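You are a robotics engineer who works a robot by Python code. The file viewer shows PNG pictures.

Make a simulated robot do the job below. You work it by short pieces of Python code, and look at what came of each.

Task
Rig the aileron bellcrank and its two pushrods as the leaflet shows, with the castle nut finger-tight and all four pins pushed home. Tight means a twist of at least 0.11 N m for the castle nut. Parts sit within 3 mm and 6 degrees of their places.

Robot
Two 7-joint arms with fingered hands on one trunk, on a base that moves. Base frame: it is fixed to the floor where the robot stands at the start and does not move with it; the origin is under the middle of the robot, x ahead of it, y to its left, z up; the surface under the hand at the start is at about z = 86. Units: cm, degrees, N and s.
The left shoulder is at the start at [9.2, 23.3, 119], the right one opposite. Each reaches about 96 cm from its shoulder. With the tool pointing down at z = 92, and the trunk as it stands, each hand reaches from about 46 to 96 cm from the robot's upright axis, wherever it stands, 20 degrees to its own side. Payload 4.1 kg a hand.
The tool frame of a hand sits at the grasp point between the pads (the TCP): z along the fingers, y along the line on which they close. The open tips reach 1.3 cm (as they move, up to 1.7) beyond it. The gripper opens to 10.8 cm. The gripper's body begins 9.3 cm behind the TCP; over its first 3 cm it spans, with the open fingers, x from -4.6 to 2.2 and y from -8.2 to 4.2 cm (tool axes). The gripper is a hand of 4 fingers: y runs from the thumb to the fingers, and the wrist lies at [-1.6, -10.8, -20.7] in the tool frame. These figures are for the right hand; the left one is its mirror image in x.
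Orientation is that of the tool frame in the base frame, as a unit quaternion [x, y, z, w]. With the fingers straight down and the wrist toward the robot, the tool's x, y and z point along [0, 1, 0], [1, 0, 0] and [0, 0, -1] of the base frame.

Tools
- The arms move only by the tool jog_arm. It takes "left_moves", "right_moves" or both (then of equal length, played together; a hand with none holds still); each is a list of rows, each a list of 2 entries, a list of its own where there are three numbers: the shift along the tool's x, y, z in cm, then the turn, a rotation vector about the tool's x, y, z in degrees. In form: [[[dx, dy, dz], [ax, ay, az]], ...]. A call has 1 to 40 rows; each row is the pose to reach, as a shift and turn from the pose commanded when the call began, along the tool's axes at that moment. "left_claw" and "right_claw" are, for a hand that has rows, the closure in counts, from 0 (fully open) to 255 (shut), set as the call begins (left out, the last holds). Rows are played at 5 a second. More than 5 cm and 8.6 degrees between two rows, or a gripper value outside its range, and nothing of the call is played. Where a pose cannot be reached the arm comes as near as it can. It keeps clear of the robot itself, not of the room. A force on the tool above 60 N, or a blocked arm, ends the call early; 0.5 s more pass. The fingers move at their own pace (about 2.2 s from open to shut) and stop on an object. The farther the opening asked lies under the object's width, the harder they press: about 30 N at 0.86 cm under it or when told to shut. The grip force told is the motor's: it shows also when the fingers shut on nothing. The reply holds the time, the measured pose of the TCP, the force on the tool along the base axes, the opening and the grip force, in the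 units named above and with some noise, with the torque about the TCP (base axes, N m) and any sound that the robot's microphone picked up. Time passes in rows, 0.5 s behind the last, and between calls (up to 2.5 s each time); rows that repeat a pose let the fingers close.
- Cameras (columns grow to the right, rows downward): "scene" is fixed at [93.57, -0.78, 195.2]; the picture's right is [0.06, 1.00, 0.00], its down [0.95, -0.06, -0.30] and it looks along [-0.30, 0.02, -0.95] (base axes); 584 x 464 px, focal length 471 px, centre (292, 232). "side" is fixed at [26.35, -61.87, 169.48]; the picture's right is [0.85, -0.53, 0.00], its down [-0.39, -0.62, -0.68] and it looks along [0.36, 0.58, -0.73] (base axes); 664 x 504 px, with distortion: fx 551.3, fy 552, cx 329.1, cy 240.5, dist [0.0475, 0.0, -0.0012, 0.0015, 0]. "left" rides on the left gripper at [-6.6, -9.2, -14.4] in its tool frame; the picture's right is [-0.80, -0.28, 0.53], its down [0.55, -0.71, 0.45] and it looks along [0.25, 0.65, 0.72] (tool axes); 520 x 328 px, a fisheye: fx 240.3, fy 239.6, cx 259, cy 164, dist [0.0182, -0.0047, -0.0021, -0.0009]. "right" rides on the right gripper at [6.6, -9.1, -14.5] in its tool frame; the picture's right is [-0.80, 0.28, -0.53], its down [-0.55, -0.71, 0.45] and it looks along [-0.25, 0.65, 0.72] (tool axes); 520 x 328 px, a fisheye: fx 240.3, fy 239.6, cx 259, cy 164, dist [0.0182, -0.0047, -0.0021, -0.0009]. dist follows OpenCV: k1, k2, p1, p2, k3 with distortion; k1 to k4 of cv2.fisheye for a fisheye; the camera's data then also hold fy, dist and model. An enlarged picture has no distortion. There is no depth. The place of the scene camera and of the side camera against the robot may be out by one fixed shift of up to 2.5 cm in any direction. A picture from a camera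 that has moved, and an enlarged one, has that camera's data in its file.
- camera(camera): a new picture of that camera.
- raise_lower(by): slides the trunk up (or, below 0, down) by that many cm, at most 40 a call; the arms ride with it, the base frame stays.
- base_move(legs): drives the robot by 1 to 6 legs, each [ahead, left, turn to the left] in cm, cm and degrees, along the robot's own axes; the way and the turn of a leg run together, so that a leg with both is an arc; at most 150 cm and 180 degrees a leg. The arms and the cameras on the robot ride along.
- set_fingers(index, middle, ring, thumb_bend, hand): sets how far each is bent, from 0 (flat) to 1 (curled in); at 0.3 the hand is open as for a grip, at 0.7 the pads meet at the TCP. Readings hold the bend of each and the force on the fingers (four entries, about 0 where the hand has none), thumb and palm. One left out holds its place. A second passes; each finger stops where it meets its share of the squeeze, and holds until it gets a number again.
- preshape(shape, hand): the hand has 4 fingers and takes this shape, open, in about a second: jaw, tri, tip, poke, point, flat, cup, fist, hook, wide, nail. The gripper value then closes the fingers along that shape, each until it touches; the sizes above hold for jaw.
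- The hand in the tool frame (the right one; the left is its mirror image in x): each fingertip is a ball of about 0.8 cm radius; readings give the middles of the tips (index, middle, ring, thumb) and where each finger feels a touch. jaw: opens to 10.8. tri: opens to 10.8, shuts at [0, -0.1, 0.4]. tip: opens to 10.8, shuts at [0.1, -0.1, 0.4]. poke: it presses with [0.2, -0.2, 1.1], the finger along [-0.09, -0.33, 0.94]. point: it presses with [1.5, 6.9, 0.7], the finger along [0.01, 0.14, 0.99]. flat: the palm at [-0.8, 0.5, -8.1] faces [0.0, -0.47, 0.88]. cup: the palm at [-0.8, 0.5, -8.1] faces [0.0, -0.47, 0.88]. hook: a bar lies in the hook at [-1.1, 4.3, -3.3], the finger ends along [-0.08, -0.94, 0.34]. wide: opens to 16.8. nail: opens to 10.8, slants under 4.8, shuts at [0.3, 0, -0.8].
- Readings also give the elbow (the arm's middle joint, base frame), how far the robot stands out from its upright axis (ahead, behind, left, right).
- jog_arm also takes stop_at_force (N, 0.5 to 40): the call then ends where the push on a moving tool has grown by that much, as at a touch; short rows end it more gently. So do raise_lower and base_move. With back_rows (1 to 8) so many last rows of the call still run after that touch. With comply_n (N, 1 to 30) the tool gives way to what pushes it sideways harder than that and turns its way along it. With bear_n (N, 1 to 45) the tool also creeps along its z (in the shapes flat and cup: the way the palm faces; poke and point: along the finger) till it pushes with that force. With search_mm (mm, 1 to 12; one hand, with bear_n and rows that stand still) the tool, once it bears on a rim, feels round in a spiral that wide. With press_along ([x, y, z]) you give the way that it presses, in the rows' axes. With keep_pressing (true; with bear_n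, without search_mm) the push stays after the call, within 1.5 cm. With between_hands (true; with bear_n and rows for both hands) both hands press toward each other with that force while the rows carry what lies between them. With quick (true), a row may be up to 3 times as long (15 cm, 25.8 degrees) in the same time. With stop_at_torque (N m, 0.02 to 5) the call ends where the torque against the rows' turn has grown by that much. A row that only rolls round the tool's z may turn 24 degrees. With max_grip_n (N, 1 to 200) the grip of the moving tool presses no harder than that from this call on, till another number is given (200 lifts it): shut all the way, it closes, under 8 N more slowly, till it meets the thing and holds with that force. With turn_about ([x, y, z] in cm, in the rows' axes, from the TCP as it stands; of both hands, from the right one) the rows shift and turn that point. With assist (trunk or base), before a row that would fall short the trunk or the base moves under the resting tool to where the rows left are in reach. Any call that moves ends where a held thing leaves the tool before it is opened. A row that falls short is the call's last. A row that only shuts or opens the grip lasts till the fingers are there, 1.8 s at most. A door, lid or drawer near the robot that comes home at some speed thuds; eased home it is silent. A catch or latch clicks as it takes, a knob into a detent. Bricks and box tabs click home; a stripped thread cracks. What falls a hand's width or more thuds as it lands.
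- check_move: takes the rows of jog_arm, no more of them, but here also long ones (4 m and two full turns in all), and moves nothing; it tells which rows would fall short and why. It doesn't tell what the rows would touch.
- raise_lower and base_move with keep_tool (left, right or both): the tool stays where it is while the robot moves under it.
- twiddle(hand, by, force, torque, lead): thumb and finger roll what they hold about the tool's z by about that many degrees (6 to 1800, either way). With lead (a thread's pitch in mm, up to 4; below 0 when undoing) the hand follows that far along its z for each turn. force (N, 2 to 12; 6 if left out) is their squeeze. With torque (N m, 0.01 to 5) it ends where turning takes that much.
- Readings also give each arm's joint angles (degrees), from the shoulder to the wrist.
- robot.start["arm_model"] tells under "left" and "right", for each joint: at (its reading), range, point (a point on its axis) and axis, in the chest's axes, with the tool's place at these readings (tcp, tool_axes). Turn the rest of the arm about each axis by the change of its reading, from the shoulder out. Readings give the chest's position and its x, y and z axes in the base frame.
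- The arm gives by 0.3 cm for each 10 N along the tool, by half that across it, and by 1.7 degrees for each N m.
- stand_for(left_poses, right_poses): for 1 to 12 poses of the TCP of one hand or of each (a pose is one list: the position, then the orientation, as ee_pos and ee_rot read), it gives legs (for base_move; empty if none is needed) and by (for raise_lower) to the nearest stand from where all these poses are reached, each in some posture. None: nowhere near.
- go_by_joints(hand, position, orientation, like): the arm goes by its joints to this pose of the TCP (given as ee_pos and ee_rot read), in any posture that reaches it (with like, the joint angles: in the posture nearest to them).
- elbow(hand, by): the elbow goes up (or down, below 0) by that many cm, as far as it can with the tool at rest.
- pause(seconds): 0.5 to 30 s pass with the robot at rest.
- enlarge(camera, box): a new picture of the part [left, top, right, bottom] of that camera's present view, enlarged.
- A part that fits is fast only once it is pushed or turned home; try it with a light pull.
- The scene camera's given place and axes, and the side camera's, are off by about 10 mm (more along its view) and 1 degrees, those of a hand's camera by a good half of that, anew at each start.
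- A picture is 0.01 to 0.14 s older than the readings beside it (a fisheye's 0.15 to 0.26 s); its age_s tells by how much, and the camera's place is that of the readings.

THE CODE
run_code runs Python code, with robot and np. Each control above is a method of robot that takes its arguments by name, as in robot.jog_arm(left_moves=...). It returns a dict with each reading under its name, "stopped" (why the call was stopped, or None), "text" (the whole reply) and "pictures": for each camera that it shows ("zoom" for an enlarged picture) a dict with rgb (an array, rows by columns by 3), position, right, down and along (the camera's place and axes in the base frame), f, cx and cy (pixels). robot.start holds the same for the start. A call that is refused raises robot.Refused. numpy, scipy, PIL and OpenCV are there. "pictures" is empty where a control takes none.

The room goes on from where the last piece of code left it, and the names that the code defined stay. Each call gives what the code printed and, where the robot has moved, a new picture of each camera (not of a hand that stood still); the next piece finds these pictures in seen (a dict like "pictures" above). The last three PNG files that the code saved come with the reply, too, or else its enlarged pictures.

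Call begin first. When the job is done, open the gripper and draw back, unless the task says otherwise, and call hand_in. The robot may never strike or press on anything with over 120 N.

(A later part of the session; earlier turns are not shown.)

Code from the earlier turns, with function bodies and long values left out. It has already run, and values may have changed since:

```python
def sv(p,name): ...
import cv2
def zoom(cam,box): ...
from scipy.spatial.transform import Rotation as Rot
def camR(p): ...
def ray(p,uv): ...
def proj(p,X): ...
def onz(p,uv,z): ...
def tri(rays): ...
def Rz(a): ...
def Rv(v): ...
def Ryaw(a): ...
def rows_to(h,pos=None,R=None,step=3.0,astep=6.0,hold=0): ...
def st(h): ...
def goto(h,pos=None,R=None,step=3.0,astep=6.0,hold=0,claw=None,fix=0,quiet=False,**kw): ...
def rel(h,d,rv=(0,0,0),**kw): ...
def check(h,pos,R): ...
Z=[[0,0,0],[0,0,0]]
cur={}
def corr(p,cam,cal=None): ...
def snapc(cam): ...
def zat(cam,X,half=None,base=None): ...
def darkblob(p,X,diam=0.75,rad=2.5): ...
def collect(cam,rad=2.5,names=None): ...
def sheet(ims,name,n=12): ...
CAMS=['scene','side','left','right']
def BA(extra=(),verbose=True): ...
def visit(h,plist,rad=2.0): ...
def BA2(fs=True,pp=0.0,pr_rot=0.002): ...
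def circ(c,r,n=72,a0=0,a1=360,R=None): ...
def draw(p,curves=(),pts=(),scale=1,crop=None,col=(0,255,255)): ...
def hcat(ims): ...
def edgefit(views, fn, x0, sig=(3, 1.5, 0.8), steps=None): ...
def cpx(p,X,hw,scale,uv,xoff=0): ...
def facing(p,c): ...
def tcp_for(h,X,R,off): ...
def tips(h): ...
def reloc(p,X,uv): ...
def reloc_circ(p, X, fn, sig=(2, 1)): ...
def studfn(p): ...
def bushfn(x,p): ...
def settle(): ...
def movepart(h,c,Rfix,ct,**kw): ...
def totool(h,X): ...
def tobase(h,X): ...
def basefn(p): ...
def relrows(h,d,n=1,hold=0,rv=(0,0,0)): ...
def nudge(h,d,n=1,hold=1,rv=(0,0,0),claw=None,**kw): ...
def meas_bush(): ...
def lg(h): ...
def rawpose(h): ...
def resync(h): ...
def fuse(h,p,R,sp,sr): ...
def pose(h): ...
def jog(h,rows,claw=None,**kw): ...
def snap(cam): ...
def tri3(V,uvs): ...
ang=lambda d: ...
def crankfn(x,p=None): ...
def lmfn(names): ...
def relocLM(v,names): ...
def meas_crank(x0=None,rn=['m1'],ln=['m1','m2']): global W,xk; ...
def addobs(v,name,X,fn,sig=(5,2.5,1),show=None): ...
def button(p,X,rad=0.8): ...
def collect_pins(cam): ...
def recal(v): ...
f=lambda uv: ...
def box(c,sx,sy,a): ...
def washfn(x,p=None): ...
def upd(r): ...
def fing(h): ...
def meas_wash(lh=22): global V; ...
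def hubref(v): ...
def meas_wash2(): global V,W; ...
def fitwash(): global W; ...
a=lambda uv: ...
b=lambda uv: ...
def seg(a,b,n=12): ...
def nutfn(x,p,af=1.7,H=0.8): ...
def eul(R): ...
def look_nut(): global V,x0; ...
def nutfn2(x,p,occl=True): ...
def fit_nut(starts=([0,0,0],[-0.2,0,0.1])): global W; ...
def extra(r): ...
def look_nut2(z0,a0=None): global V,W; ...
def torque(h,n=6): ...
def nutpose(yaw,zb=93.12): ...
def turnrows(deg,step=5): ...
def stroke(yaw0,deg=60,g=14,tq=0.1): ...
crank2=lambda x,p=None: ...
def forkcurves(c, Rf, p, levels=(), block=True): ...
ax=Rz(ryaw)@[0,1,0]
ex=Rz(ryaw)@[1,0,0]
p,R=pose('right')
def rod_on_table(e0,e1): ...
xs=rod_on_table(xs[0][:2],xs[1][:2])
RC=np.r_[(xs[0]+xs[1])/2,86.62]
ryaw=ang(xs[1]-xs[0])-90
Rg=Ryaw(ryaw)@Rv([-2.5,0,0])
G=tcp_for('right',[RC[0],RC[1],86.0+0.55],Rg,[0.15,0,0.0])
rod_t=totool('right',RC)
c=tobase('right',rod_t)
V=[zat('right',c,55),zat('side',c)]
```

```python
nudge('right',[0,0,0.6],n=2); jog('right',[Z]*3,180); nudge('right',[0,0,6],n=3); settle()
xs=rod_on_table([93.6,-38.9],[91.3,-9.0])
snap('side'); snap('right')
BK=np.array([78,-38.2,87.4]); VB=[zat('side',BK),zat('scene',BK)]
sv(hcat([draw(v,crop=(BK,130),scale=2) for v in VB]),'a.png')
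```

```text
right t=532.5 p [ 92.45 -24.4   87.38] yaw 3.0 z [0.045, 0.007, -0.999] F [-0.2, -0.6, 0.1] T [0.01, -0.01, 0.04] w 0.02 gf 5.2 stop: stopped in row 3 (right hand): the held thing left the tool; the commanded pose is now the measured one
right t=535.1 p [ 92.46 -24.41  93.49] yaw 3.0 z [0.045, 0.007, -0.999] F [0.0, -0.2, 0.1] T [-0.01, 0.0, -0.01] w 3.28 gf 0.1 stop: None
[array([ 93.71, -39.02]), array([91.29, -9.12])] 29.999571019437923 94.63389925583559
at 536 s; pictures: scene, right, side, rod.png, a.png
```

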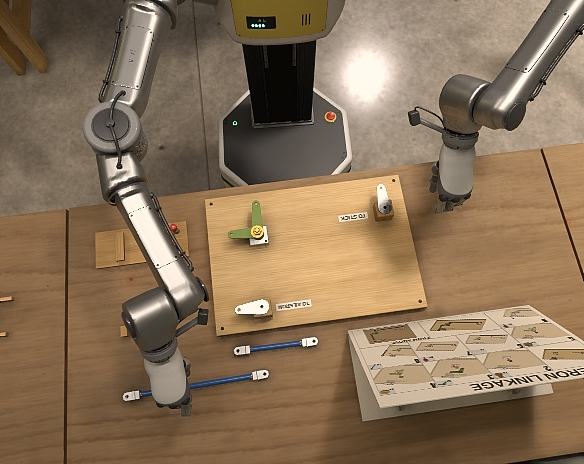

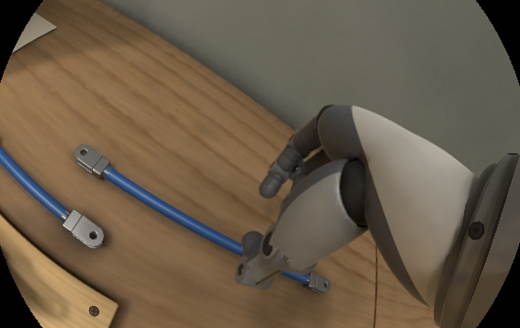

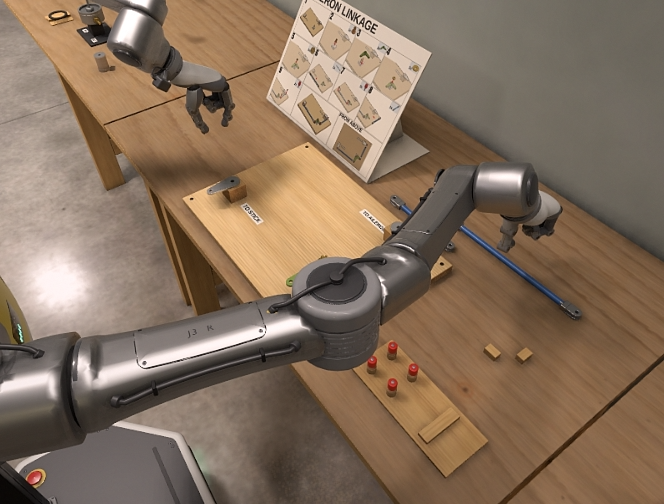

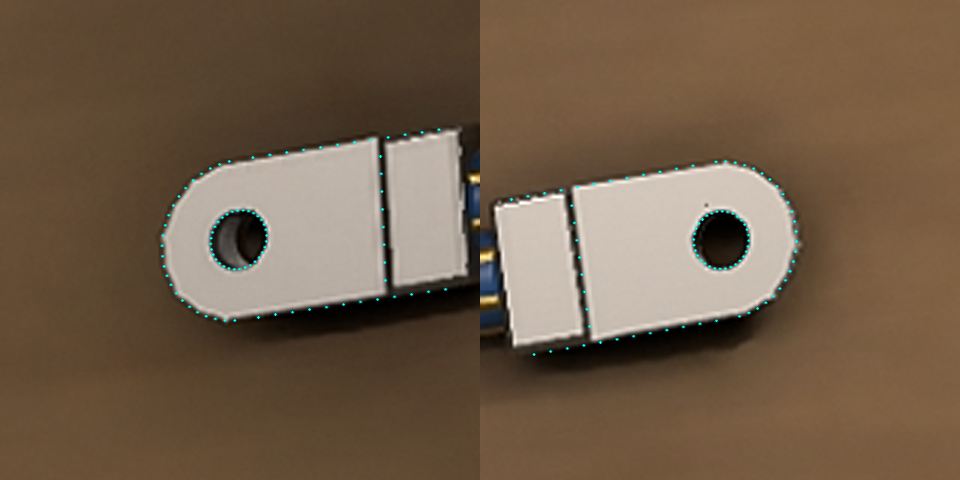

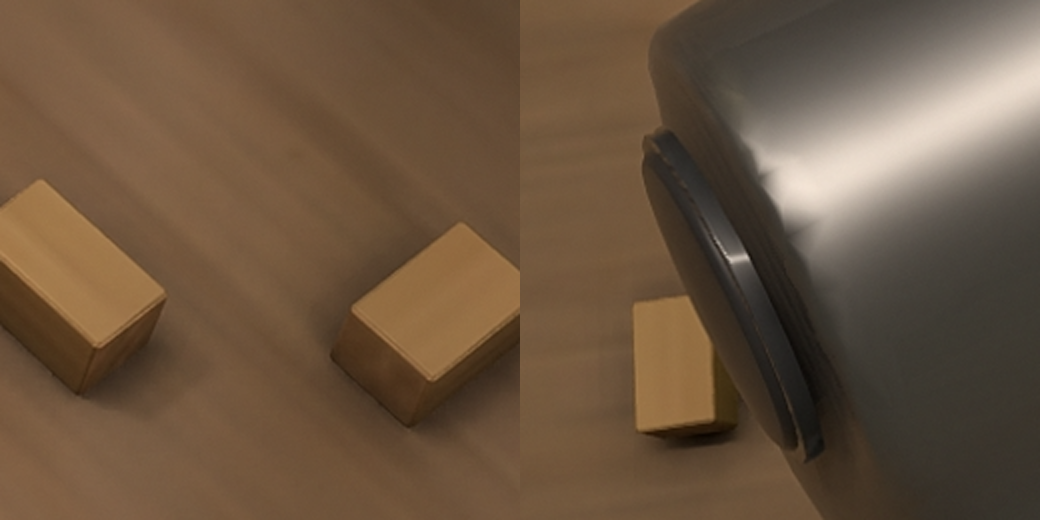

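```python
a=lambda uv:cpx(VB[0],BK,130,2,uv); b=lambda uv:cpx(VB[1],BK,130,2,uv,520)
print(tri3(VB,[a((432,380)),b((635,302))]))
C=[onz(VB[0],a(u),87.45) for u in [(432,380),(352,307),(463,223)]]; print(C); B2=(C[0]+C[2])/2; print('block2',B2)
C=[onz(VB[0],a(u),87.45) for u in [(95,347),(167,295),(40,180)]]; print(C); B1=(C[0]+C[2])/2; print('block1',B1)
ryaw=ang(xs[1]-xs[0])-90; ax=Rz(ryaw)@[0,1,0]; ex=Rz(ryaw)@[1,0,0]
E0=np.r_[xs[0],86.0]; E1=np.r_[xs[1],86.0]
Rg=Ryaw(ryaw)@Rv([-1.5,0,0]); G=tcp_for('right',E0+ax*2.15+[0,0,0.55],Rg,[0.2,0,0.0])
print(check('right',G,Rg)[:100])
def nailgrip(h,G,Rg,claw,g=5):
    goto(h,G+[0,0,4],Rg,claw=claw,hold=2,quiet=True); snap(h); goto(h,G+[0,0,1.2],Rg,step=1.5,hold=1,quiet=True); snap(h); goto(h,G,Rg,step=0.4,hold=1,stop_at_force=4)
    jog(h,[Z]*10,bear_n=3); st(h); fing(h)
    jog(h,[Z]*8,255,bear_n=3,max_grip_n=g); st(h); fing(h); snap(h)
nailgrip('right',G,Rg,185)
jog('right',[Z]*3,255,max_grip_n=9); fing('right')
e0_t=totool('right',E0); print(e0_t)
def forkview():
    snap('right'); c=tobase('right',e0_t)+[0,0,1.2]; return draw(zat('right',c+ax*2.5,40),[],tips('right')[[0,3]])
nudge('right',[0,0,0.8],n=2,hold=2); fing('right'); i1=forkview()
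upd(robot.pause(seconds=8)); fing('right'); i2=forkview(); sv(hcat([i1,i2]),'a.png')
```

```text
(array([ 78.57, -40.85,  87.42]), [0.022, 0.022])
[array([ 78.57, -40.88,  87.45]), array([ 78.5 , -39.45,  87.45]), array([ 80.79, -39.34,  87.45])]
block2 [ 79.68 -40.11  87.45]
[array([ 75.06, -37.97,  87.45]), array([ 76.49, -37.91,  87.45]), array([ 76.33, -35.59,  87.45])]
block1 [ 75.7  -36.78  87.45]
right hand would fall short: row 1 (row 1: the arm is stretched; short by 7.3 cm and 2.0 degrees; no
  [resync right: off by [-0.49  6.21  1.44], 1.0 deg]
  [resync right: off by [-0.52  5.65  3.9 ], 1.1 deg]
  [resync right: off by [-0.8   5.55  4.69], 0.9 deg]
right t=538.6 p [ 92.76 -31.52  91.24] yaw 3.8 z [0.034, 0.004, -0.999] F [-0.2, 0.0, 0.0] T [0.0, 0.02, 0.02] w 3.01 gf 0.0 stop: None
right t=540.9 p [ 92.76 -31.54  89.96] yaw 3.9 z [0.034, 0.004, -0.999] F [-0.5, 0.3, 0.1] T [0.0, 0.04, 0.03] w 3.01 gf 0.1 stop: None
nail w 3.01 bend [0.68, 0.93, 0.95, 0.29] tips [[0.14, 2.17, -0.77], [-1.01, -0.32, -5.12], [-0.05, -2.34, -0.98]] ff [0.1, 0.0, 0.1, 0.0, 0.0, 0.1] touch None mean [-0.05, -0.19, 0.02]
right t=543.8 p [ 92.65 -31.56  89.02] yaw 3.9 z [0.034, 0.004, -0.999] F [0.9, 0.3, -0.2] T [0.01, -0.06, 0.0] w 0.0 gf 5.5 stop: None
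nail w 0.0 bend [0.74, 0.99, 1.0, 0.3] tips [[0.42, 0.66, -0.86], [-0.89, -0.25, -6.13], [0.32, -0.64, -0.84]] ff [0.0, 0.0, 0.0, 0.0, 0.0, 0.0] touch None mean [0.13, 0.08, 0.0]
nail w 0.0 bend [0.74, 1.0, 1.0, 0.28] tips [[0.4, 0.49, -0.73], [-0.9, -0.25, -6.28], [0.28, -0.55, -0.86]] ff [0.1, 0.0, 0.0, 0.1, 0.0, 0.0] touch None mean [-0.05, 0.14, -0.11]
[-7.51  0.41  2.85]
right t=547.7 p [ 92.64 -31.56  89.67] yaw 3.9 z [0.034, 0.003, -0.999] F [-0.1, 0.1, -0.1] T [0.02, 0.04, 0.01] w 0.0 gf 9.1 stop: None
nail w 0.0 bend [0.74, 1.0, 1.0, 0.28] tips [[0.4, 0.49, -0.73], [-0.9, -0.25, -6.28], [0.28, -0.55, -0.86]] ff [0.0, 0.0, 0.1, 0.0, 0.0, 0.1] touch None mean [-0.05, 0.1, -0.03]
nail w 0.0 bend [0.74, 1.0, 1.0, 0.28] tips [[0.4, 0.49, -0.73], [-0.9, -0.25, -6.28], [0.28, -0.55, -0.86]] ff [0.1, 0.1, 0.0, 0.1, 0.0, 0.1] touch None mean [-0.02, 0.05, -0.03]
at 556 s; pictures: scene, right, side, a.png
```

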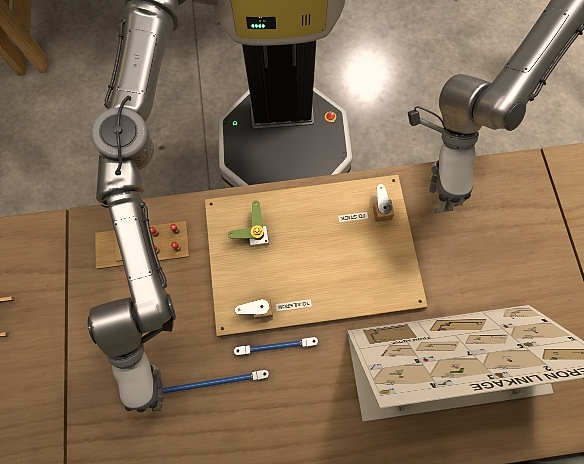

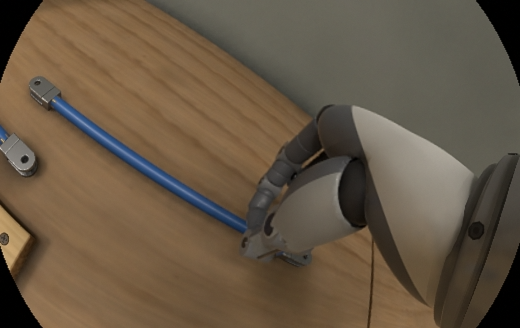

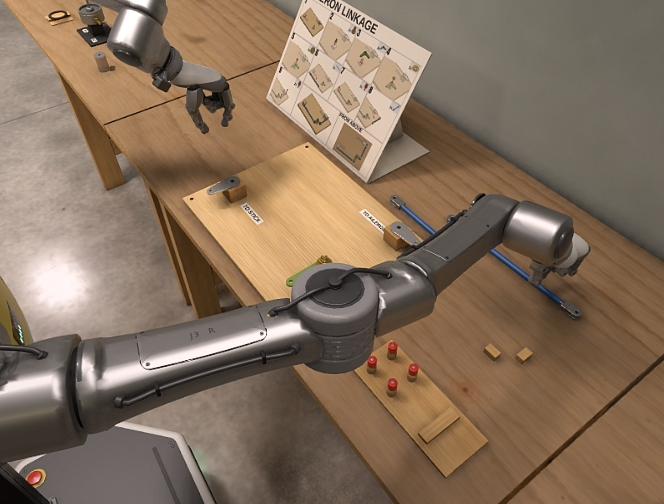

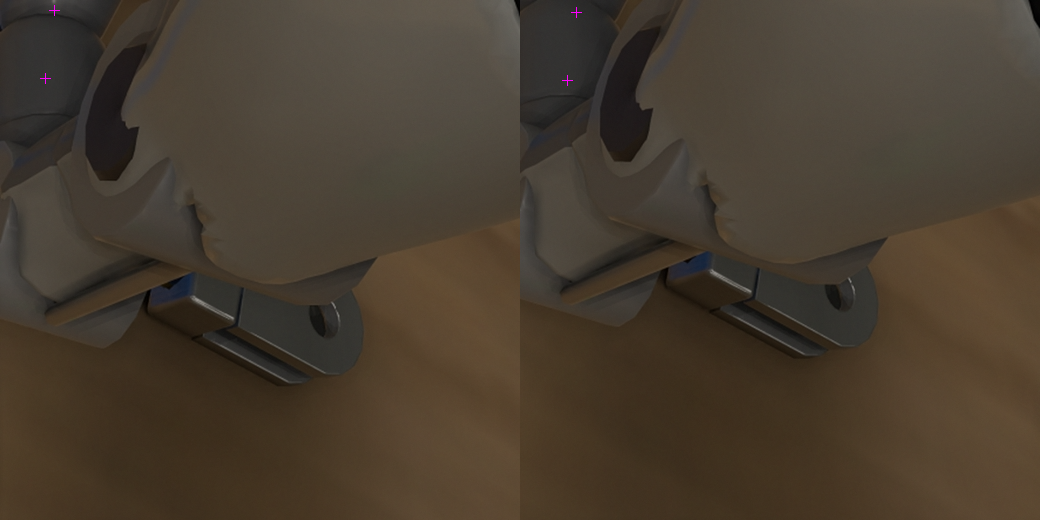

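```python
_goto=goto
def goto(h,pos=None,R=None,**kw):
    p0,Rc=pose(h); P_=p0 if pos is None else np.array(pos,float); R_=Rc if R is None else R
    if np.linalg.norm(P_-p0)>3 or np.degrees(Rot.from_matrix(R_@Rc.T).magnitude())>8:
        t=check(h,P_,R_)
        if not t.startswith('every row'): raise RuntimeError(t[:400])
    return _goto(h,pos,R,**kw)
nudge('right',[-1,3,2],n=2,claw=195)
RC=np.r_[(xs[0]+xs[1])/2,86.6]
Rg=Ryaw(ryaw)@Rv([-1.5,0,0]); G=tcp_for('right',[RC[0],RC[1],86.55],Rg,[0.25,0,0.0])
goto('right',G+[0,0,4],Rg,claw=200,hold=2); snap('right'); goto('right',G+[0,0,1.2],Rg,step=1.5,hold=1); snap('right'); goto('right',G,Rg,step=0.4,hold=1,stop_at_force=4)
jog('right',[Z]*12,bear_n=7); st('right'); fing('right')
jog('right',[Z]*8,255,bear_n=7,max_grip_n=10); st('right'); fing('right'); snap('right')
rod_t=totool('right',RC); print(rod_t)
def rodview():
    snap('right'); c=tobase('right',rod_t); v=zat('right',c+ax*2,45)
    return draw(v,[seg(c-ax*4+[0,0,0.6],c+ax*4+[0,0,0.6],30),seg(c-ax*4-ex*0.6,c+ax*4-ex*0.6,30)],tips('right')[[0,3]])
i0=rodview()
nudge('right',[0,0,0.65],n=2,hold=2); fing('right'); i1=rodview()
for i in range(3):
    upd(robot.pause(seconds=2)); fing('right')
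i2=rodview(); sv(hcat([i0,i1,i2]),'a.png')
```

```text
right t=557.3 p [ 91.54 -28.54  91.71] yaw 3.9 z [0.033, 0.003, -0.999] F [-0.2, 0.2, 0.1] T [-0.01, 0.02, 0.02] w 2.52 gf 0.1 stop: None
right t=559.0 p [ 92.56 -24.31  90.58] yaw 4.7 z [0.026, 0.002, -1.0] F [0.1, 0.0, 0.7] T [0.01, 0.0, -0.03] w 2.35 gf 0.0 stop: None
right t=559.9 p [ 92.54 -24.3   87.75] yaw 4.6 z [0.026, 0.002, -1.0] F [-0.1, -0.3, -0.1] T [0.02, -0.01, 0.01] w 2.35 gf 0.0 stop: None
right t=561.5 p [ 92.53 -24.31  86.56] yaw 4.6 z [0.026, 0.002, -1.0] F [-0.1, 0.9, -1.3] T [-0.02, 0.0, -0.02] w 2.35 gf 0.0 stop: None
right t=564.4 p [ 92.64 -24.33  86.15] yaw 4.3 z [0.03, 0.005, -1.0] F [1.0, -0.7, 6.1] T [0.04, -0.05, -0.02] w 2.35 gf 0.0 stop: None
nail w 2.35 bend [0.7, 0.93, 0.95, 0.3] tips [[0.2, 1.95, -0.74], [-0.89, -0.42, -5.1], [0.03, -1.94, -0.96]] ff [4.2, 0.0, 0.1, 0.0, 1.8, 0.0] touch [[0.5, 1.69, 0.13], None, None, [0.46, -1.51, 0.02]] mean [0.04, -0.34, 5.6]
right t=566.5 p [ 92.55 -24.25  85.83] yaw 4.5 z [0.03, 0.005, -1.0] F [-1.5, -0.3, 5.7] T [0.03, -0.01, 0.03] w 1.07 gf 9.6 stop: None
nail w 1.07 bend [0.73, 0.99, 1.0, 0.3] tips [[0.29, 1.07, -0.89], [-0.87, -0.25, -6.15], [0.17, -1.15, -0.99]] ff [9.5, 0.0, 0.0, 0.1, 12.2, 0.0] touch [[0.41, 0.6, -0.68], None, None, [0.23, -0.63, -0.62]] mean [0.51, -0.1, 6.32]
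[ 0.22  0.02 -0.72]
right t=567.8 p [ 92.55 -24.3   86.41] yaw 4.4 z [0.028, 0.004, -1.0] F [0.0, 0.5, -0.7] T [-0.01, 0.02, 0.03] w 0.71 gf 9.7 stop: None
nail w 0.71 bend [0.73, 1.0, 1.0, 0.3] tips [[0.26, 1.14, -0.89], [-0.92, -0.3, -6.34], [0.21, -1.07, -0.82]] ff [7.5, 0.1, 0.0, 0.0, 7.5, 0.0] touch [[0.28, 0.57, -0.69], None, None, [0.23, -0.44, -0.72]] mean [-0.02, 0.17, -0.85]
nail w 0.71 bend [0.73, 1.0, 1.0, 0.29] tips [[0.26, 1.14, -0.89], [-0.92, -0.3, -6.34], [0.21, -1.07, -0.82]] ff [7.5, 0.1, 0.0, 0.1, 7.5, 0.1] touch [[0.27, 0.61, -0.71], None, None, [0.28, -0.54, -0.68]] mean [0.19, 0.01, -0.8]
nail w 0.71 bend [0.73, 1.0, 1.0, 0.29] tips [[0.26, 1.14, -0.89], [-0.92, -0.3, -6.34], [0.21, -1.07, -0.82]] ff [7.5, 0.0, 0.0, 0.0, 7.5, 0.1] touch [[0.37, 0.63, -0.68], None, None, [0.19, -0.47, -0.67]] mean [0.05, 0.04, -1.03]
nail w 0.71 bend [0.73, 1.0, 1.0, 0.29] tips [[0.26, 1.14, -0.89], [-0.92, -0.3, -6.34], [0.21, -1.07, -0.82]] ff [7.5, 0.0, 0.0, 0.0, 7.5, 0.0] touch [[0.38, 0.65, -0.72], None, None, [0.18, -0.47, -0.71]] mean [0.03, -0.01, -0.88]
at 574 s; pictures: scene, right, side, a.png
```

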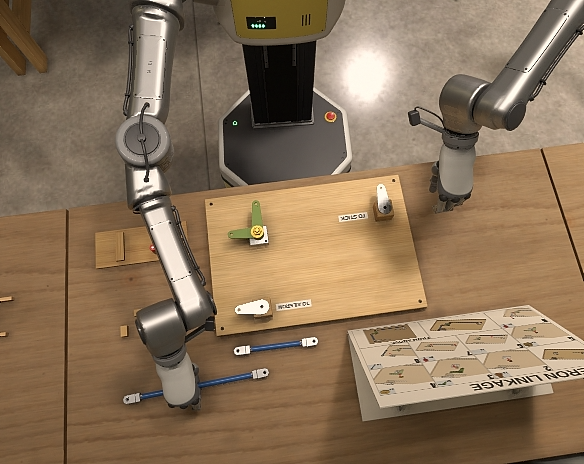

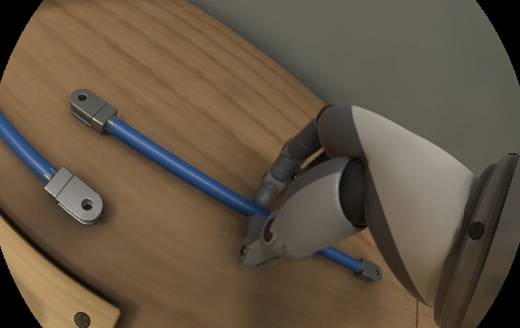

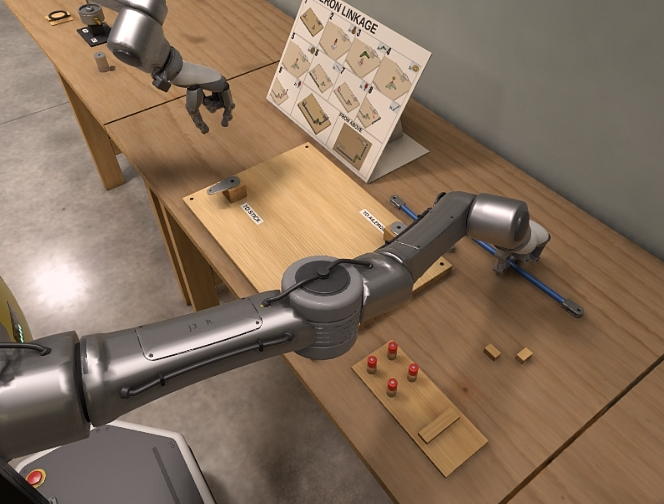

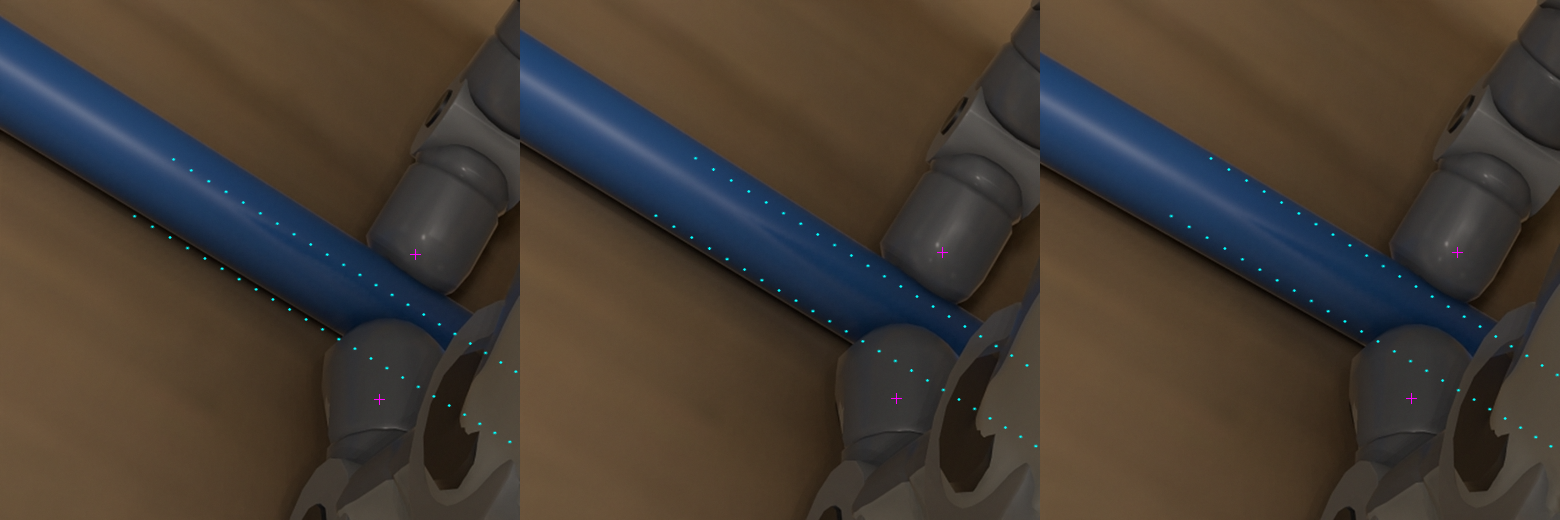

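```python
def rodends(x,L):
    # x: centre of axis (3), yaw of rod direction, pitch (end 1 up), roll
    Rr=Rz(x[3])@Rv([0,-x[4],0])@Rv([x[5],0,0]); c=np.array(x[:3])
    return [(c-Rr[:,0]*L/2+Rr[:,2]*0.6,Rr@Rz(180)),(c+Rr[:,0]*L/2+Rr[:,2]*0.6,Rr)]
def fit_fork(vs,c,Rf,lv=(0.3,0.9,1.2),sig=(5,2.5,1),roll=False):
    if roll: x=edgefit(vs,lambda x,p:forkcurves(x[:3],Rf@Rv([x[3],0,0]),p,lv),np.r_[c,0],sig=sig,steps=[.02,.02,.02,1])
    else: x=edgefit(vs,lambda x,p:forkcurves(x[:3],Rf,p,lv),c,sig=sig)
    return x
def showfork(vs,c,Rf,name='a.png',lv=(0.3,0.9,1.2),ex=(),size=2.6):
    ims=[]
    for v in vs:
        hw=int(size*v['f']/((c-v['position'])@v['along'])*max(1,1/((c-v['position'])@v['along']/np.linalg.norm(c-v['position']))**0.5))
        sc_=max(1,int(round(260/hw)))
        ims.append(cv2.resize(draw(v,forkcurves(c,Rf,v,lv)+list(ex),crop=(c-Rf[:,0]*0.5-[0,0,0.5],hw),scale=sc_),(520,520),interpolation=cv2.INTER_AREA))
    if name: sv(hcat(ims),name)
    return ims
for cc in CAMS: snap(cc)
sc=corr(cur['scene'],'scene'); sd=corr(cur['side'],'side'); rr=corr(cur['right'],'right')
print(tri([ray(sc,(127.5,399)),ray(sd,(578,311))]),tri([ray(sc,(265,373)),ray(rr,(82,98))]))
c0=tri([ray(sc,(127.5,399)),ray(sd,(578,311))])[0]; c1=tri([ray(sc,(265,373)),ray(rr,(82,98))])[0]
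V0=[zat('scene',c0),zat('side',c0),zat('right',c0,25)]; V1=[zat('scene',c1),zat('right',c1,25)]
a=ang(c1-c0)
c0=fit_fork(V0[:2],c0,Rz(a+180)); c1=fit_fork(V1,c1,Rz(a)); print(c0,c1,np.linalg.norm(c1-c0),ang(c1-c0))
showfork(V0,c0,Rz(a+180));showfork(V1,c1,Rz(a),'b.png');
```

```text
(array([ 94.2 , -38.92,  87.09]), [0.017, 0.017]) (array([91.08, -9.05, 87.1 ]), [0.012, 0.012])
[ 94.32 -38.9   87.29] [90.99 -9.16 87.32] 29.929420063917632 96.38997817627167
at 574 s; pictures: a.png, b.png
```

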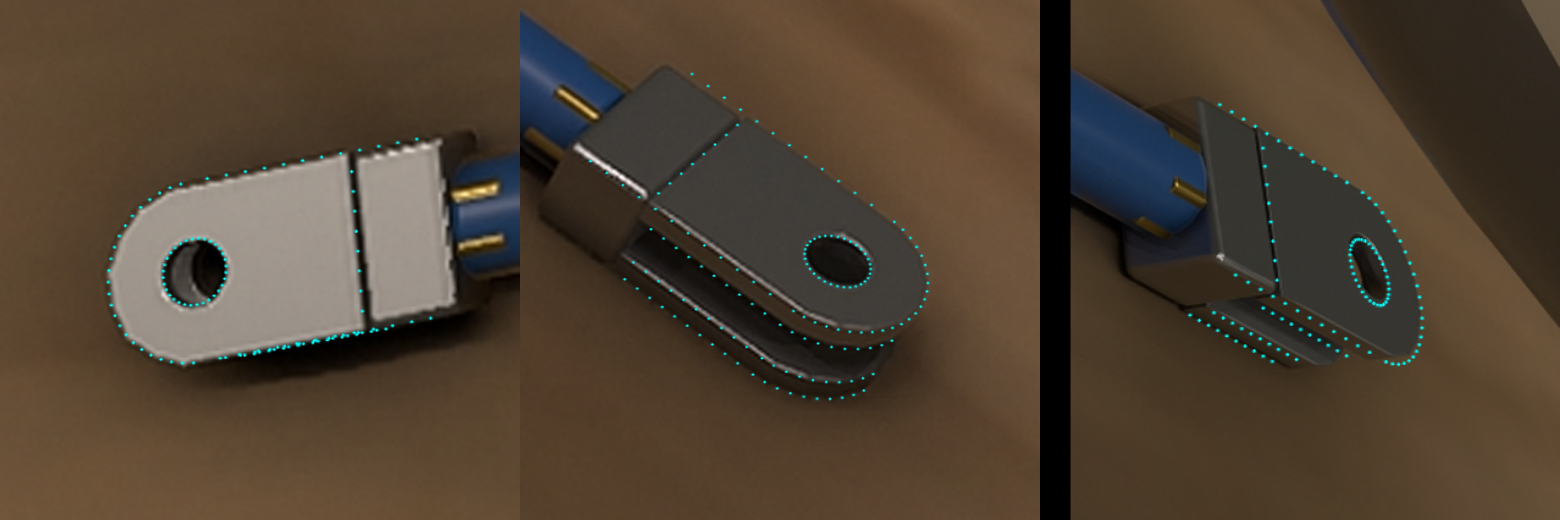

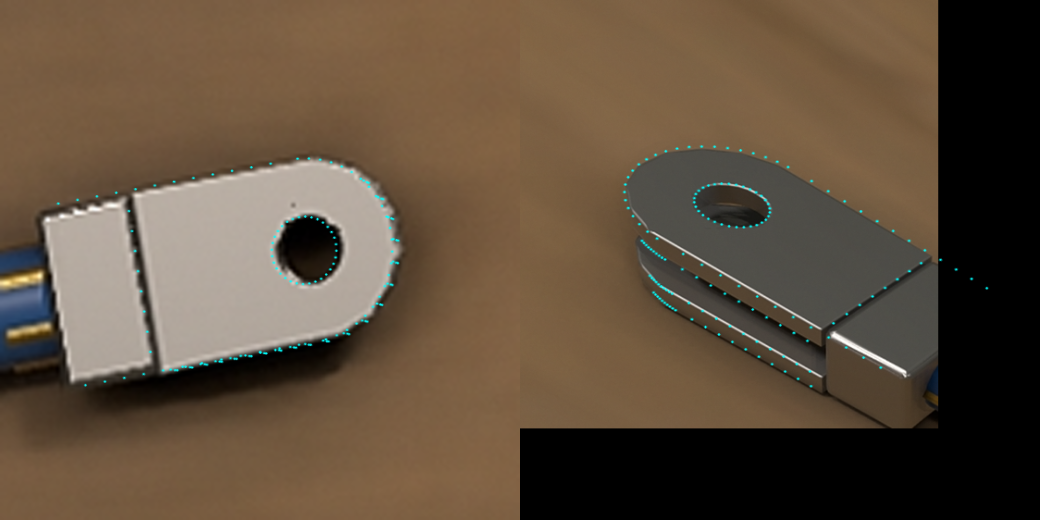

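```python
nudge('right',[0,0,0.45],n=2,hold=2); fing('right')
d66=Rz(66)@[1,0,0]; mid=np.array([82.7,-40.1,0])+15*d66; print(mid)
p,R=pose('right'); c=(c0+c1)/2
movepart('right',[c[0],c[1],p[2]],Rz(66-96.4),[mid[0],mid[1],p[2]],step=0.4,astep=1.2,hold=2); fing('right')
for cc in CAMS: snap(cc)
```

```text
right t=574.7 p [ 92.58 -24.31  86.68] yaw 4.4 z [0.027, 0.003, -1.0] F [0.5, -1.2, -0.8] T [-0.03, 0.0, 0.0] w 0.71 gf 10.2 stop: None
nail w 0.71 bend [0.73, 1.0, 1.0, 0.29] tips [[0.26, 1.14, -0.89], [-0.92, -0.3, -6.34], [0.21, -1.07, -0.82]] ff [7.5, 0.0, 0.1, 0.1, 7.5, 0.0] touch [[0.34, 0.55, -0.72], None, None, [0.18, -0.42, -0.7]] mean [0.09, -0.16, -0.54]
[ 88.8 -26.4   0. ]
right t=581.1 p [ 88.63 -26.51  86.61] yaw -25.6 z [0.023, -0.013, -1.0] F [0.0, 0.5, -2.2] T [0.01, -0.01, 0.02] w 0.71 gf 10.3 stop: None
nail w 0.71 bend [0.73, 1.0, 1.0, 0.29] tips [[0.26, 1.14, -0.89], [-0.92, -0.3, -6.34], [0.21, -1.07, -0.82]] ff [7.4, 0.1, 0.0, 0.0, 7.2, 0.0] touch [[0.32, 0.58, -0.75], None, None, [0.24, -0.46, -0.64]] mean [0.3, -0.02, -1.02]
at 581 s; pictures: scene, right, side
```

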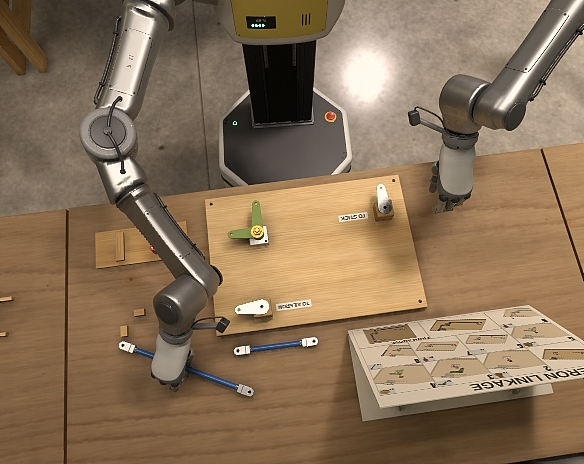

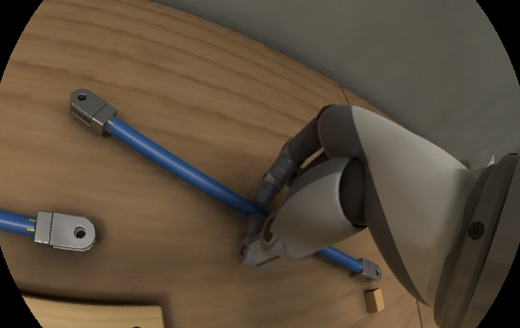

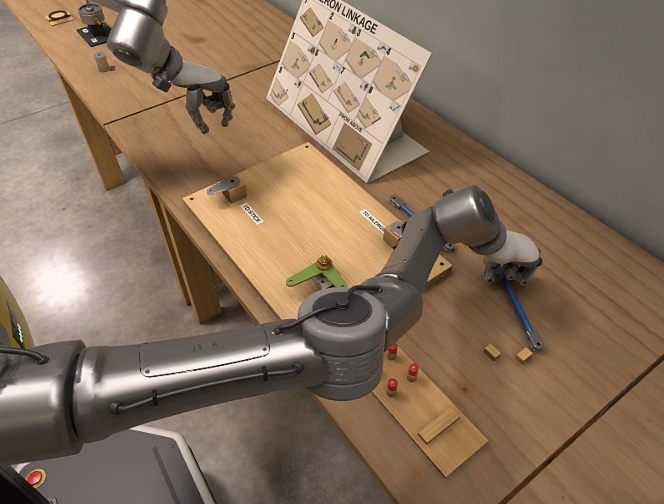

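```python
def rod_in_hand(h,ends_t,cams0,cams1,lv=(0.3,0.9,1.2),roll=0,half=25):
    out=[]; ims=[]
    for cc in set(cams0+cams1): snap(cc)
    e=[tobase(h,t) for t in ends_t]; d=e[1]-e[0]; a=ang(d); pt=np.degrees(np.arcsin(d[2]/np.linalg.norm(d)))
    Rr=Rz(a)@Rv([0,-pt,0])@Rv([roll,0,0]); VV=[]
    for c,Rf,cams in [(e[0],Rr@Rz(180),cams0),(e[1],Rr,cams1)]:
        vs=[zat(cc,c-Rf[:,0]*0.7-[0,0,0.5],half if cc in('left','right') else None) for cc in cams]; VV.append(vs)
        x=fit_fork(vs,c,Rf,lv); out.append(x); ims.append(hcat(showfork(vs,x,Rf,None)))
    sv(ims[0],'a.png'); sv(ims[1],'b.png'); d=out[1]-out[0]
    print('pred',e,'\nmeas',out,'len %.2f dir %.2f dz %.2f'%(np.linalg.norm(d),ang(d),d[2]))
    return out,VV
p,R=pose('right')
ends_t=[R.T@(Rz(66-96.4)@(q-np.r_[c[:2],86.41])+[mid[0]-p[0],mid[1]-p[1],0]) for q in (c0,c1)]; print(ends_t)
nudge('right',[0,0,2.0],n=5,hold=2); fing('right')
E,VV=rod_in_hand('right',ends_t,['scene','side','right'],['scene','right'])
```

```text
[array([-14.82,   0.53,  -0.85]), array([15.1 , -0.26, -0.93])]
right t=582.6 p [ 88.64 -26.49  88.51] yaw -25.5 z [0.023, -0.012, -1.0] F [-0.2, 0.1, -2.0] T [0.04, -0.01, -0.03] w 0.71 gf 9.6 stop: None
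nail w 0.71 bend [0.73, 1.0, 1.0, 0.29] tips [[0.26, 1.14, -0.89], [-0.92, -0.3, -6.34], [0.21, -1.07, -0.82]] ff [7.2, 0.0, 0.1, 0.0, 7.3, 0.1] touch [[0.33, 0.59, -0.65], None, None, [0.18, -0.51, -0.65]] mean [0.04, -0.06, -0.73]
pred [array([ 82.68, -40.15,  89.4 ]), array([ 94.84, -12.8 ,  89.41])] 
meas [array([ 82.83, -40.14,  89.79]), array([ 94.69, -12.68,  89.74])] len 29.91 dir 66.64 dz -0.05
at 583 s; pictures: scene, right, side, a.png, b.png
```

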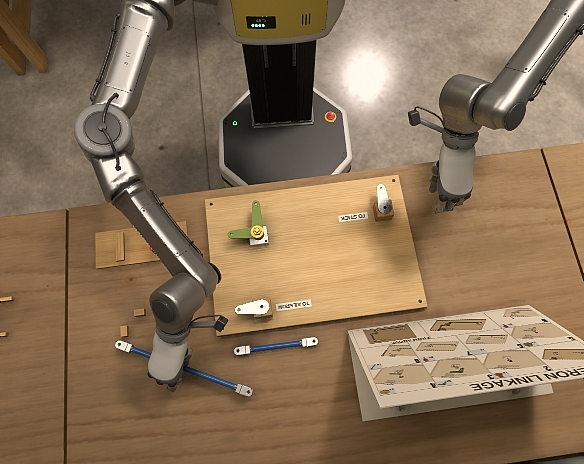

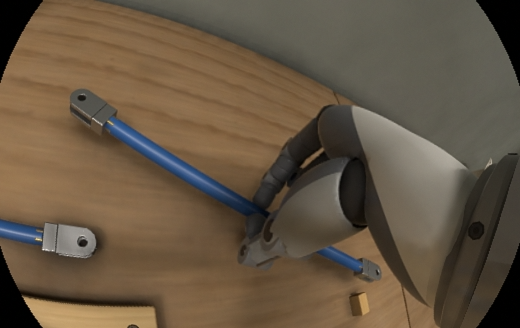

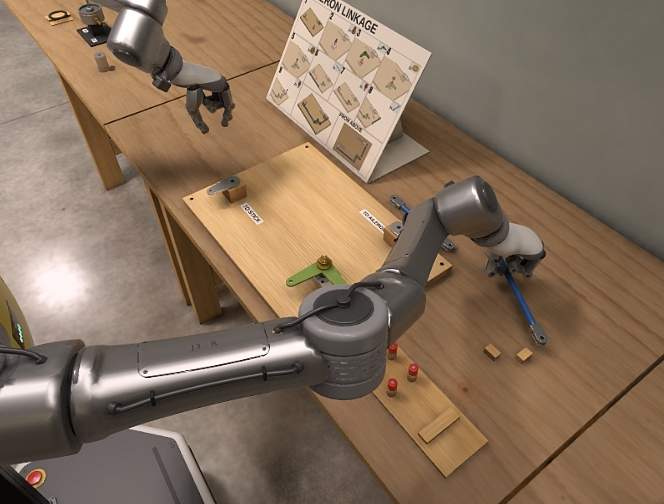

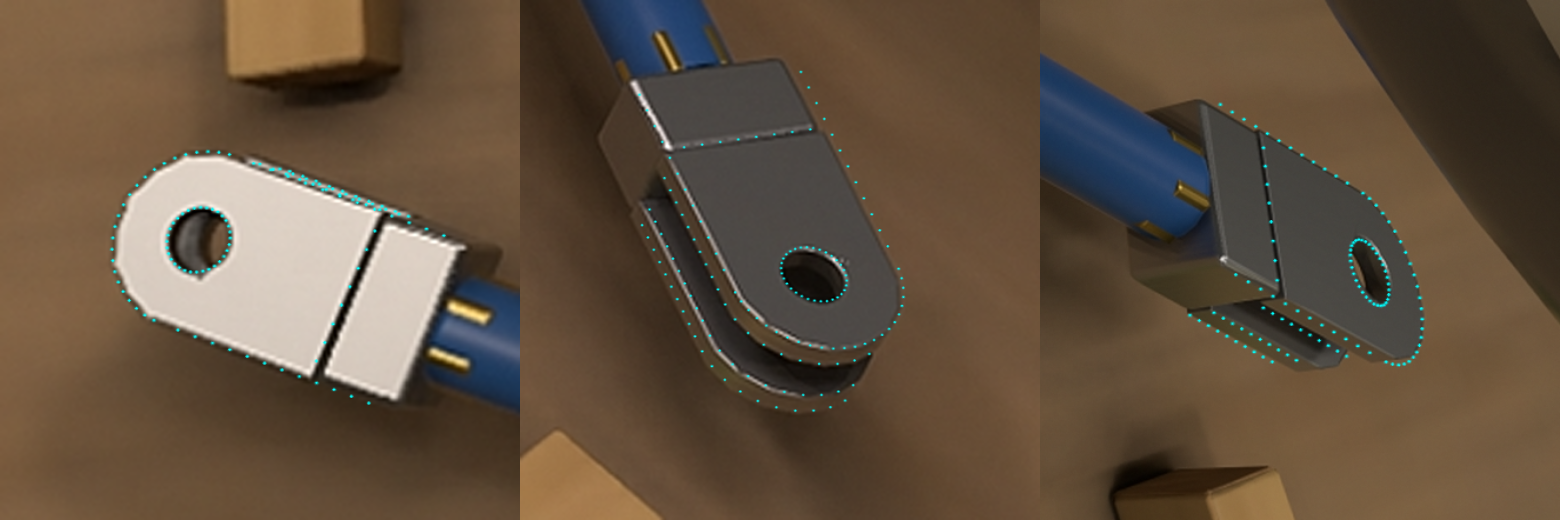

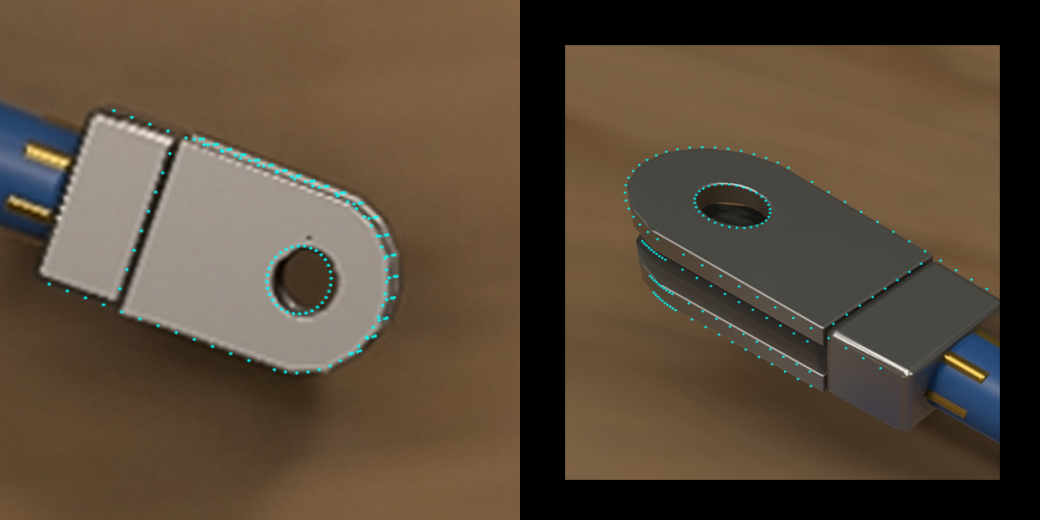

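```python
def boxof(cam,X,half):
    u,v=proj(corr(cur[cam],cam),X); return [round(u-half),round(v-half),round(u+half),round(v+half)]
BX=[boxof('right',e,25) for e in E]; print(BX)
def inhand_pix(): return [zoom('right',b) for b in BX]
def shift(a,b):
    ga,gb=[cv2.GaussianBlur(i['rgb'].astype(np.float32).mean(2),(0,0),1.2) for i in(a,b)]
    ga,gb=[np.hypot(cv2.Sobel(g,-1,1,0),cv2.Sobel(g,-1,0,1)) for g in (ga,gb)]
    res=cv2.matchTemplate(gb,ga[170:350,170:350],cv2.TM_CCOEFF_NORMED); _,mx,_,l=cv2.minMaxLoc(res); return (l[0]-170,l[1]-170,round(mx,2))
I0=inhand_pix(); upd(robot.pause(seconds=20)); I1=inhand_pix(); print([shift(a,b) for a,b in zip(I0,I1)]); fing('right')
ends_t=[totool('right',e) for e in E]; print(ends_t)
```

```text
[[352, 247, 402, 297], [57, 73, 107, 123]]
[(33, 41, 0.3), (111, 27, 0.29)]
nail w 0.52 bend [0.73, 1.0, 1.0, 0.29] tips [[0.31, 1.02, -0.76], [-0.91, -0.35, -6.38], [0.23, -0.99, -0.87]] ff [8.5, 0.0, 0.1, 0.1, 8.8, 0.0] touch [[0.25, 0.62, -0.36], None, None, [0.0, -0.46, -0.37]] mean [0.02, 0.07, -0.86]
[array([-14.76,   0.67,  -1.23]), array([15.14, -0.44, -1.26])]
at 603 s; pictures: scene, side, 977_zoom.png, 979_zoom.png, 980_zoom.png
```

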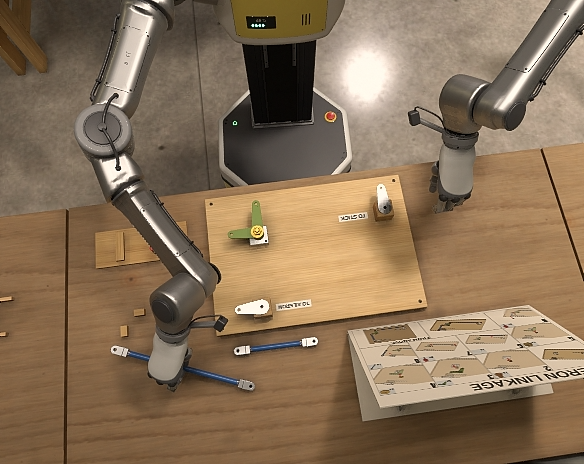

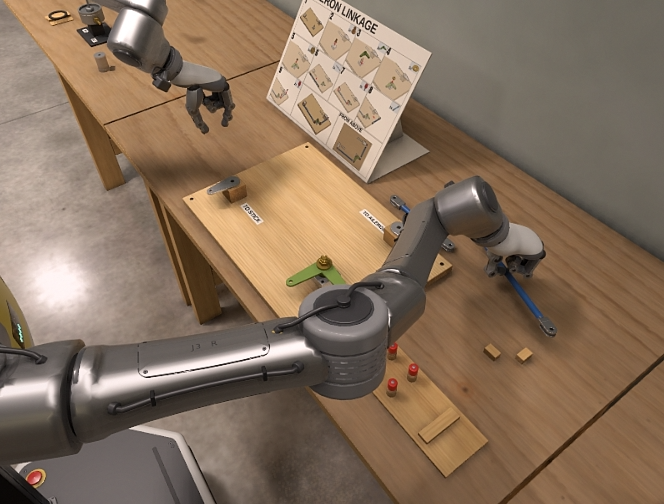

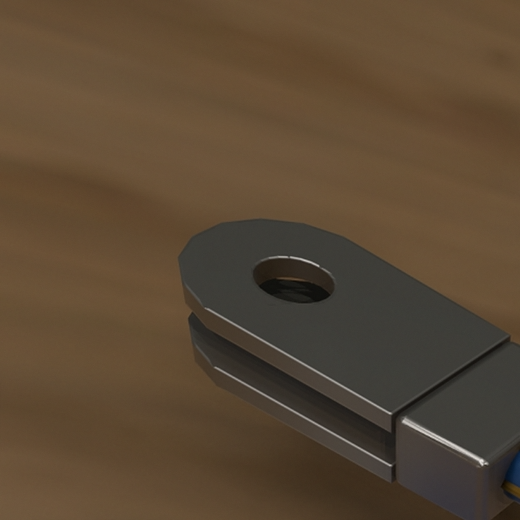

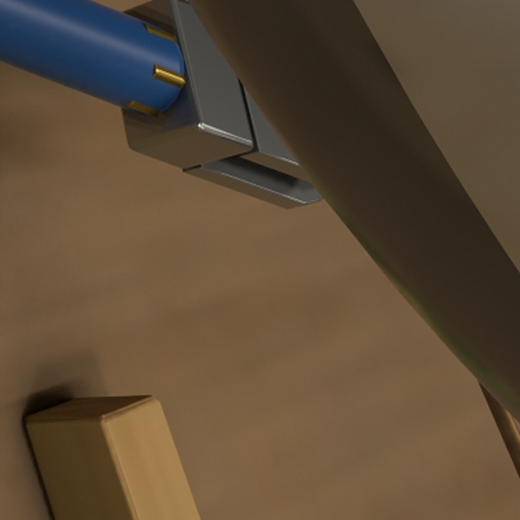

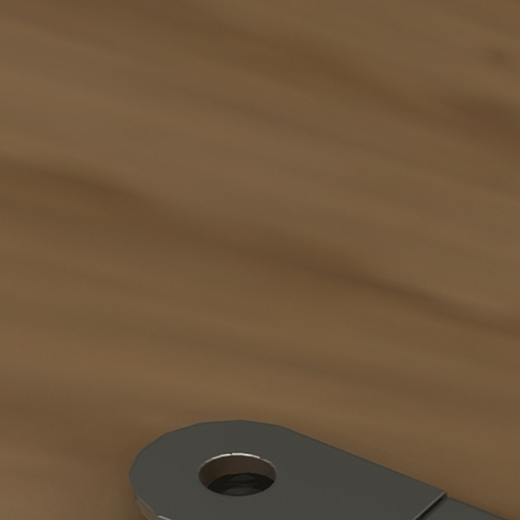

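```python
for cc in CAMS: snap(cc)
sc=corr(cur['scene'],'scene'); sd=corr(cur['side'],'side'); rr=corr(cur['right'],'right')
c0=tri([ray(sc,(115.5,350)),ray(sd,(551,330))]); c1=onz(sc,(251.5,386.5),89.4); print(c0,c1)
ends_t=[totool('right',c0[0]),totool('right',c1)]
E,VV=rod_in_hand('right',ends_t,['scene','side'],['scene','right'])
```

```text
(array([ 84.06, -40.36,  91.26]), [0.013, 0.013]) [ 93.66 -11.93  89.4 ]
pred [array([ 84.06, -40.36,  91.26]), array([ 93.66, -11.93,  89.4 ])] 
meas [array([ 84.03, -40.34,  91.62]), array([ 93.59, -12.11,  89.59])] len 29.87 dir 71.30 dz -2.03
at 603 s; pictures: a.png, b.png
```

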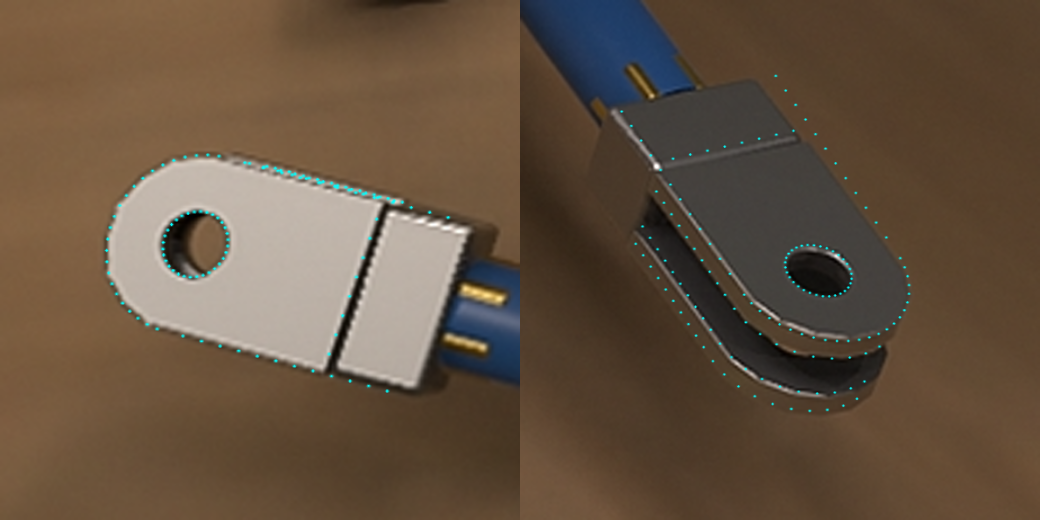

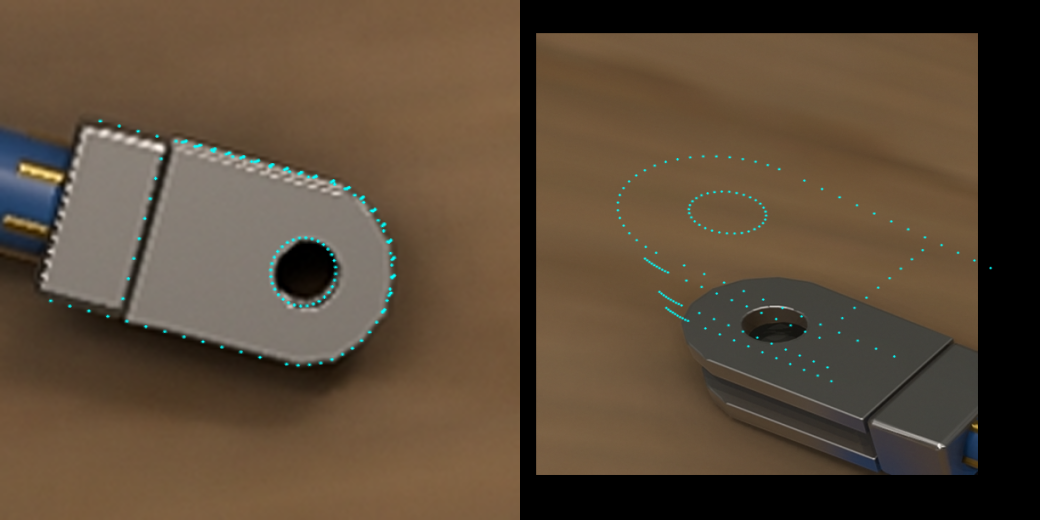

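```python
L0=E[0]; L1=onz(sc,(251.5,386.5),87.3); print(L1,np.linalg.norm(L1-L0))
p,R=pose('right'); c=(L0+L1)/2; a=ang(L1-L0); dd=Rz(63.6)@[1,0,0]
tgt=np.array([79.7,-40.2,0])+14.93*dd
movepart('right',[c[0],c[1],p[2]],Rz(63.6-a),[tgt[0],tgt[1],p[2]-0.5],step=0.3,astep=1.0,hold=1); fing('right')
for cc in CAMS: snap(cc)
c0=np.array([79.7,-40.2,90.6]); vs=[zat('scene',c0),zat('side',c0)]
Rf=Rz(63.6)@Rv([0,6.4,0])@Rz(180)
x=fit_fork(vs,c0,Rf,sig=(8,4,2,1)); print(x)
showfork(vs,x,Rf,size=3.5);
```

```text
[ 93.66 -12.12  87.3 ] 30.124845666015865
right t=604.8 p [ 86.05 -27.13  88.05] yaw -33.1 z [0.024, -0.015, -1.0] F [1.0, 0.3, -0.9] T [0.01, 0.0, 0.01] w 0.52 gf 10.2 stop: None
nail w 0.52 bend [0.73, 1.0, 1.0, 0.29] tips [[0.31, 1.02, -0.76], [-0.91, -0.35, -6.38], [0.23, -0.99, -0.87]] ff [8.3, 0.0, 0.0, 0.1, 8.6, 0.0] touch [[0.09, 0.57, -0.46], None, None, [-0.11, -0.43, -0.22]] mean None
[ 80.6  -40.45  89.19]
at 605 s; pictures: scene, right, side, a.png
```

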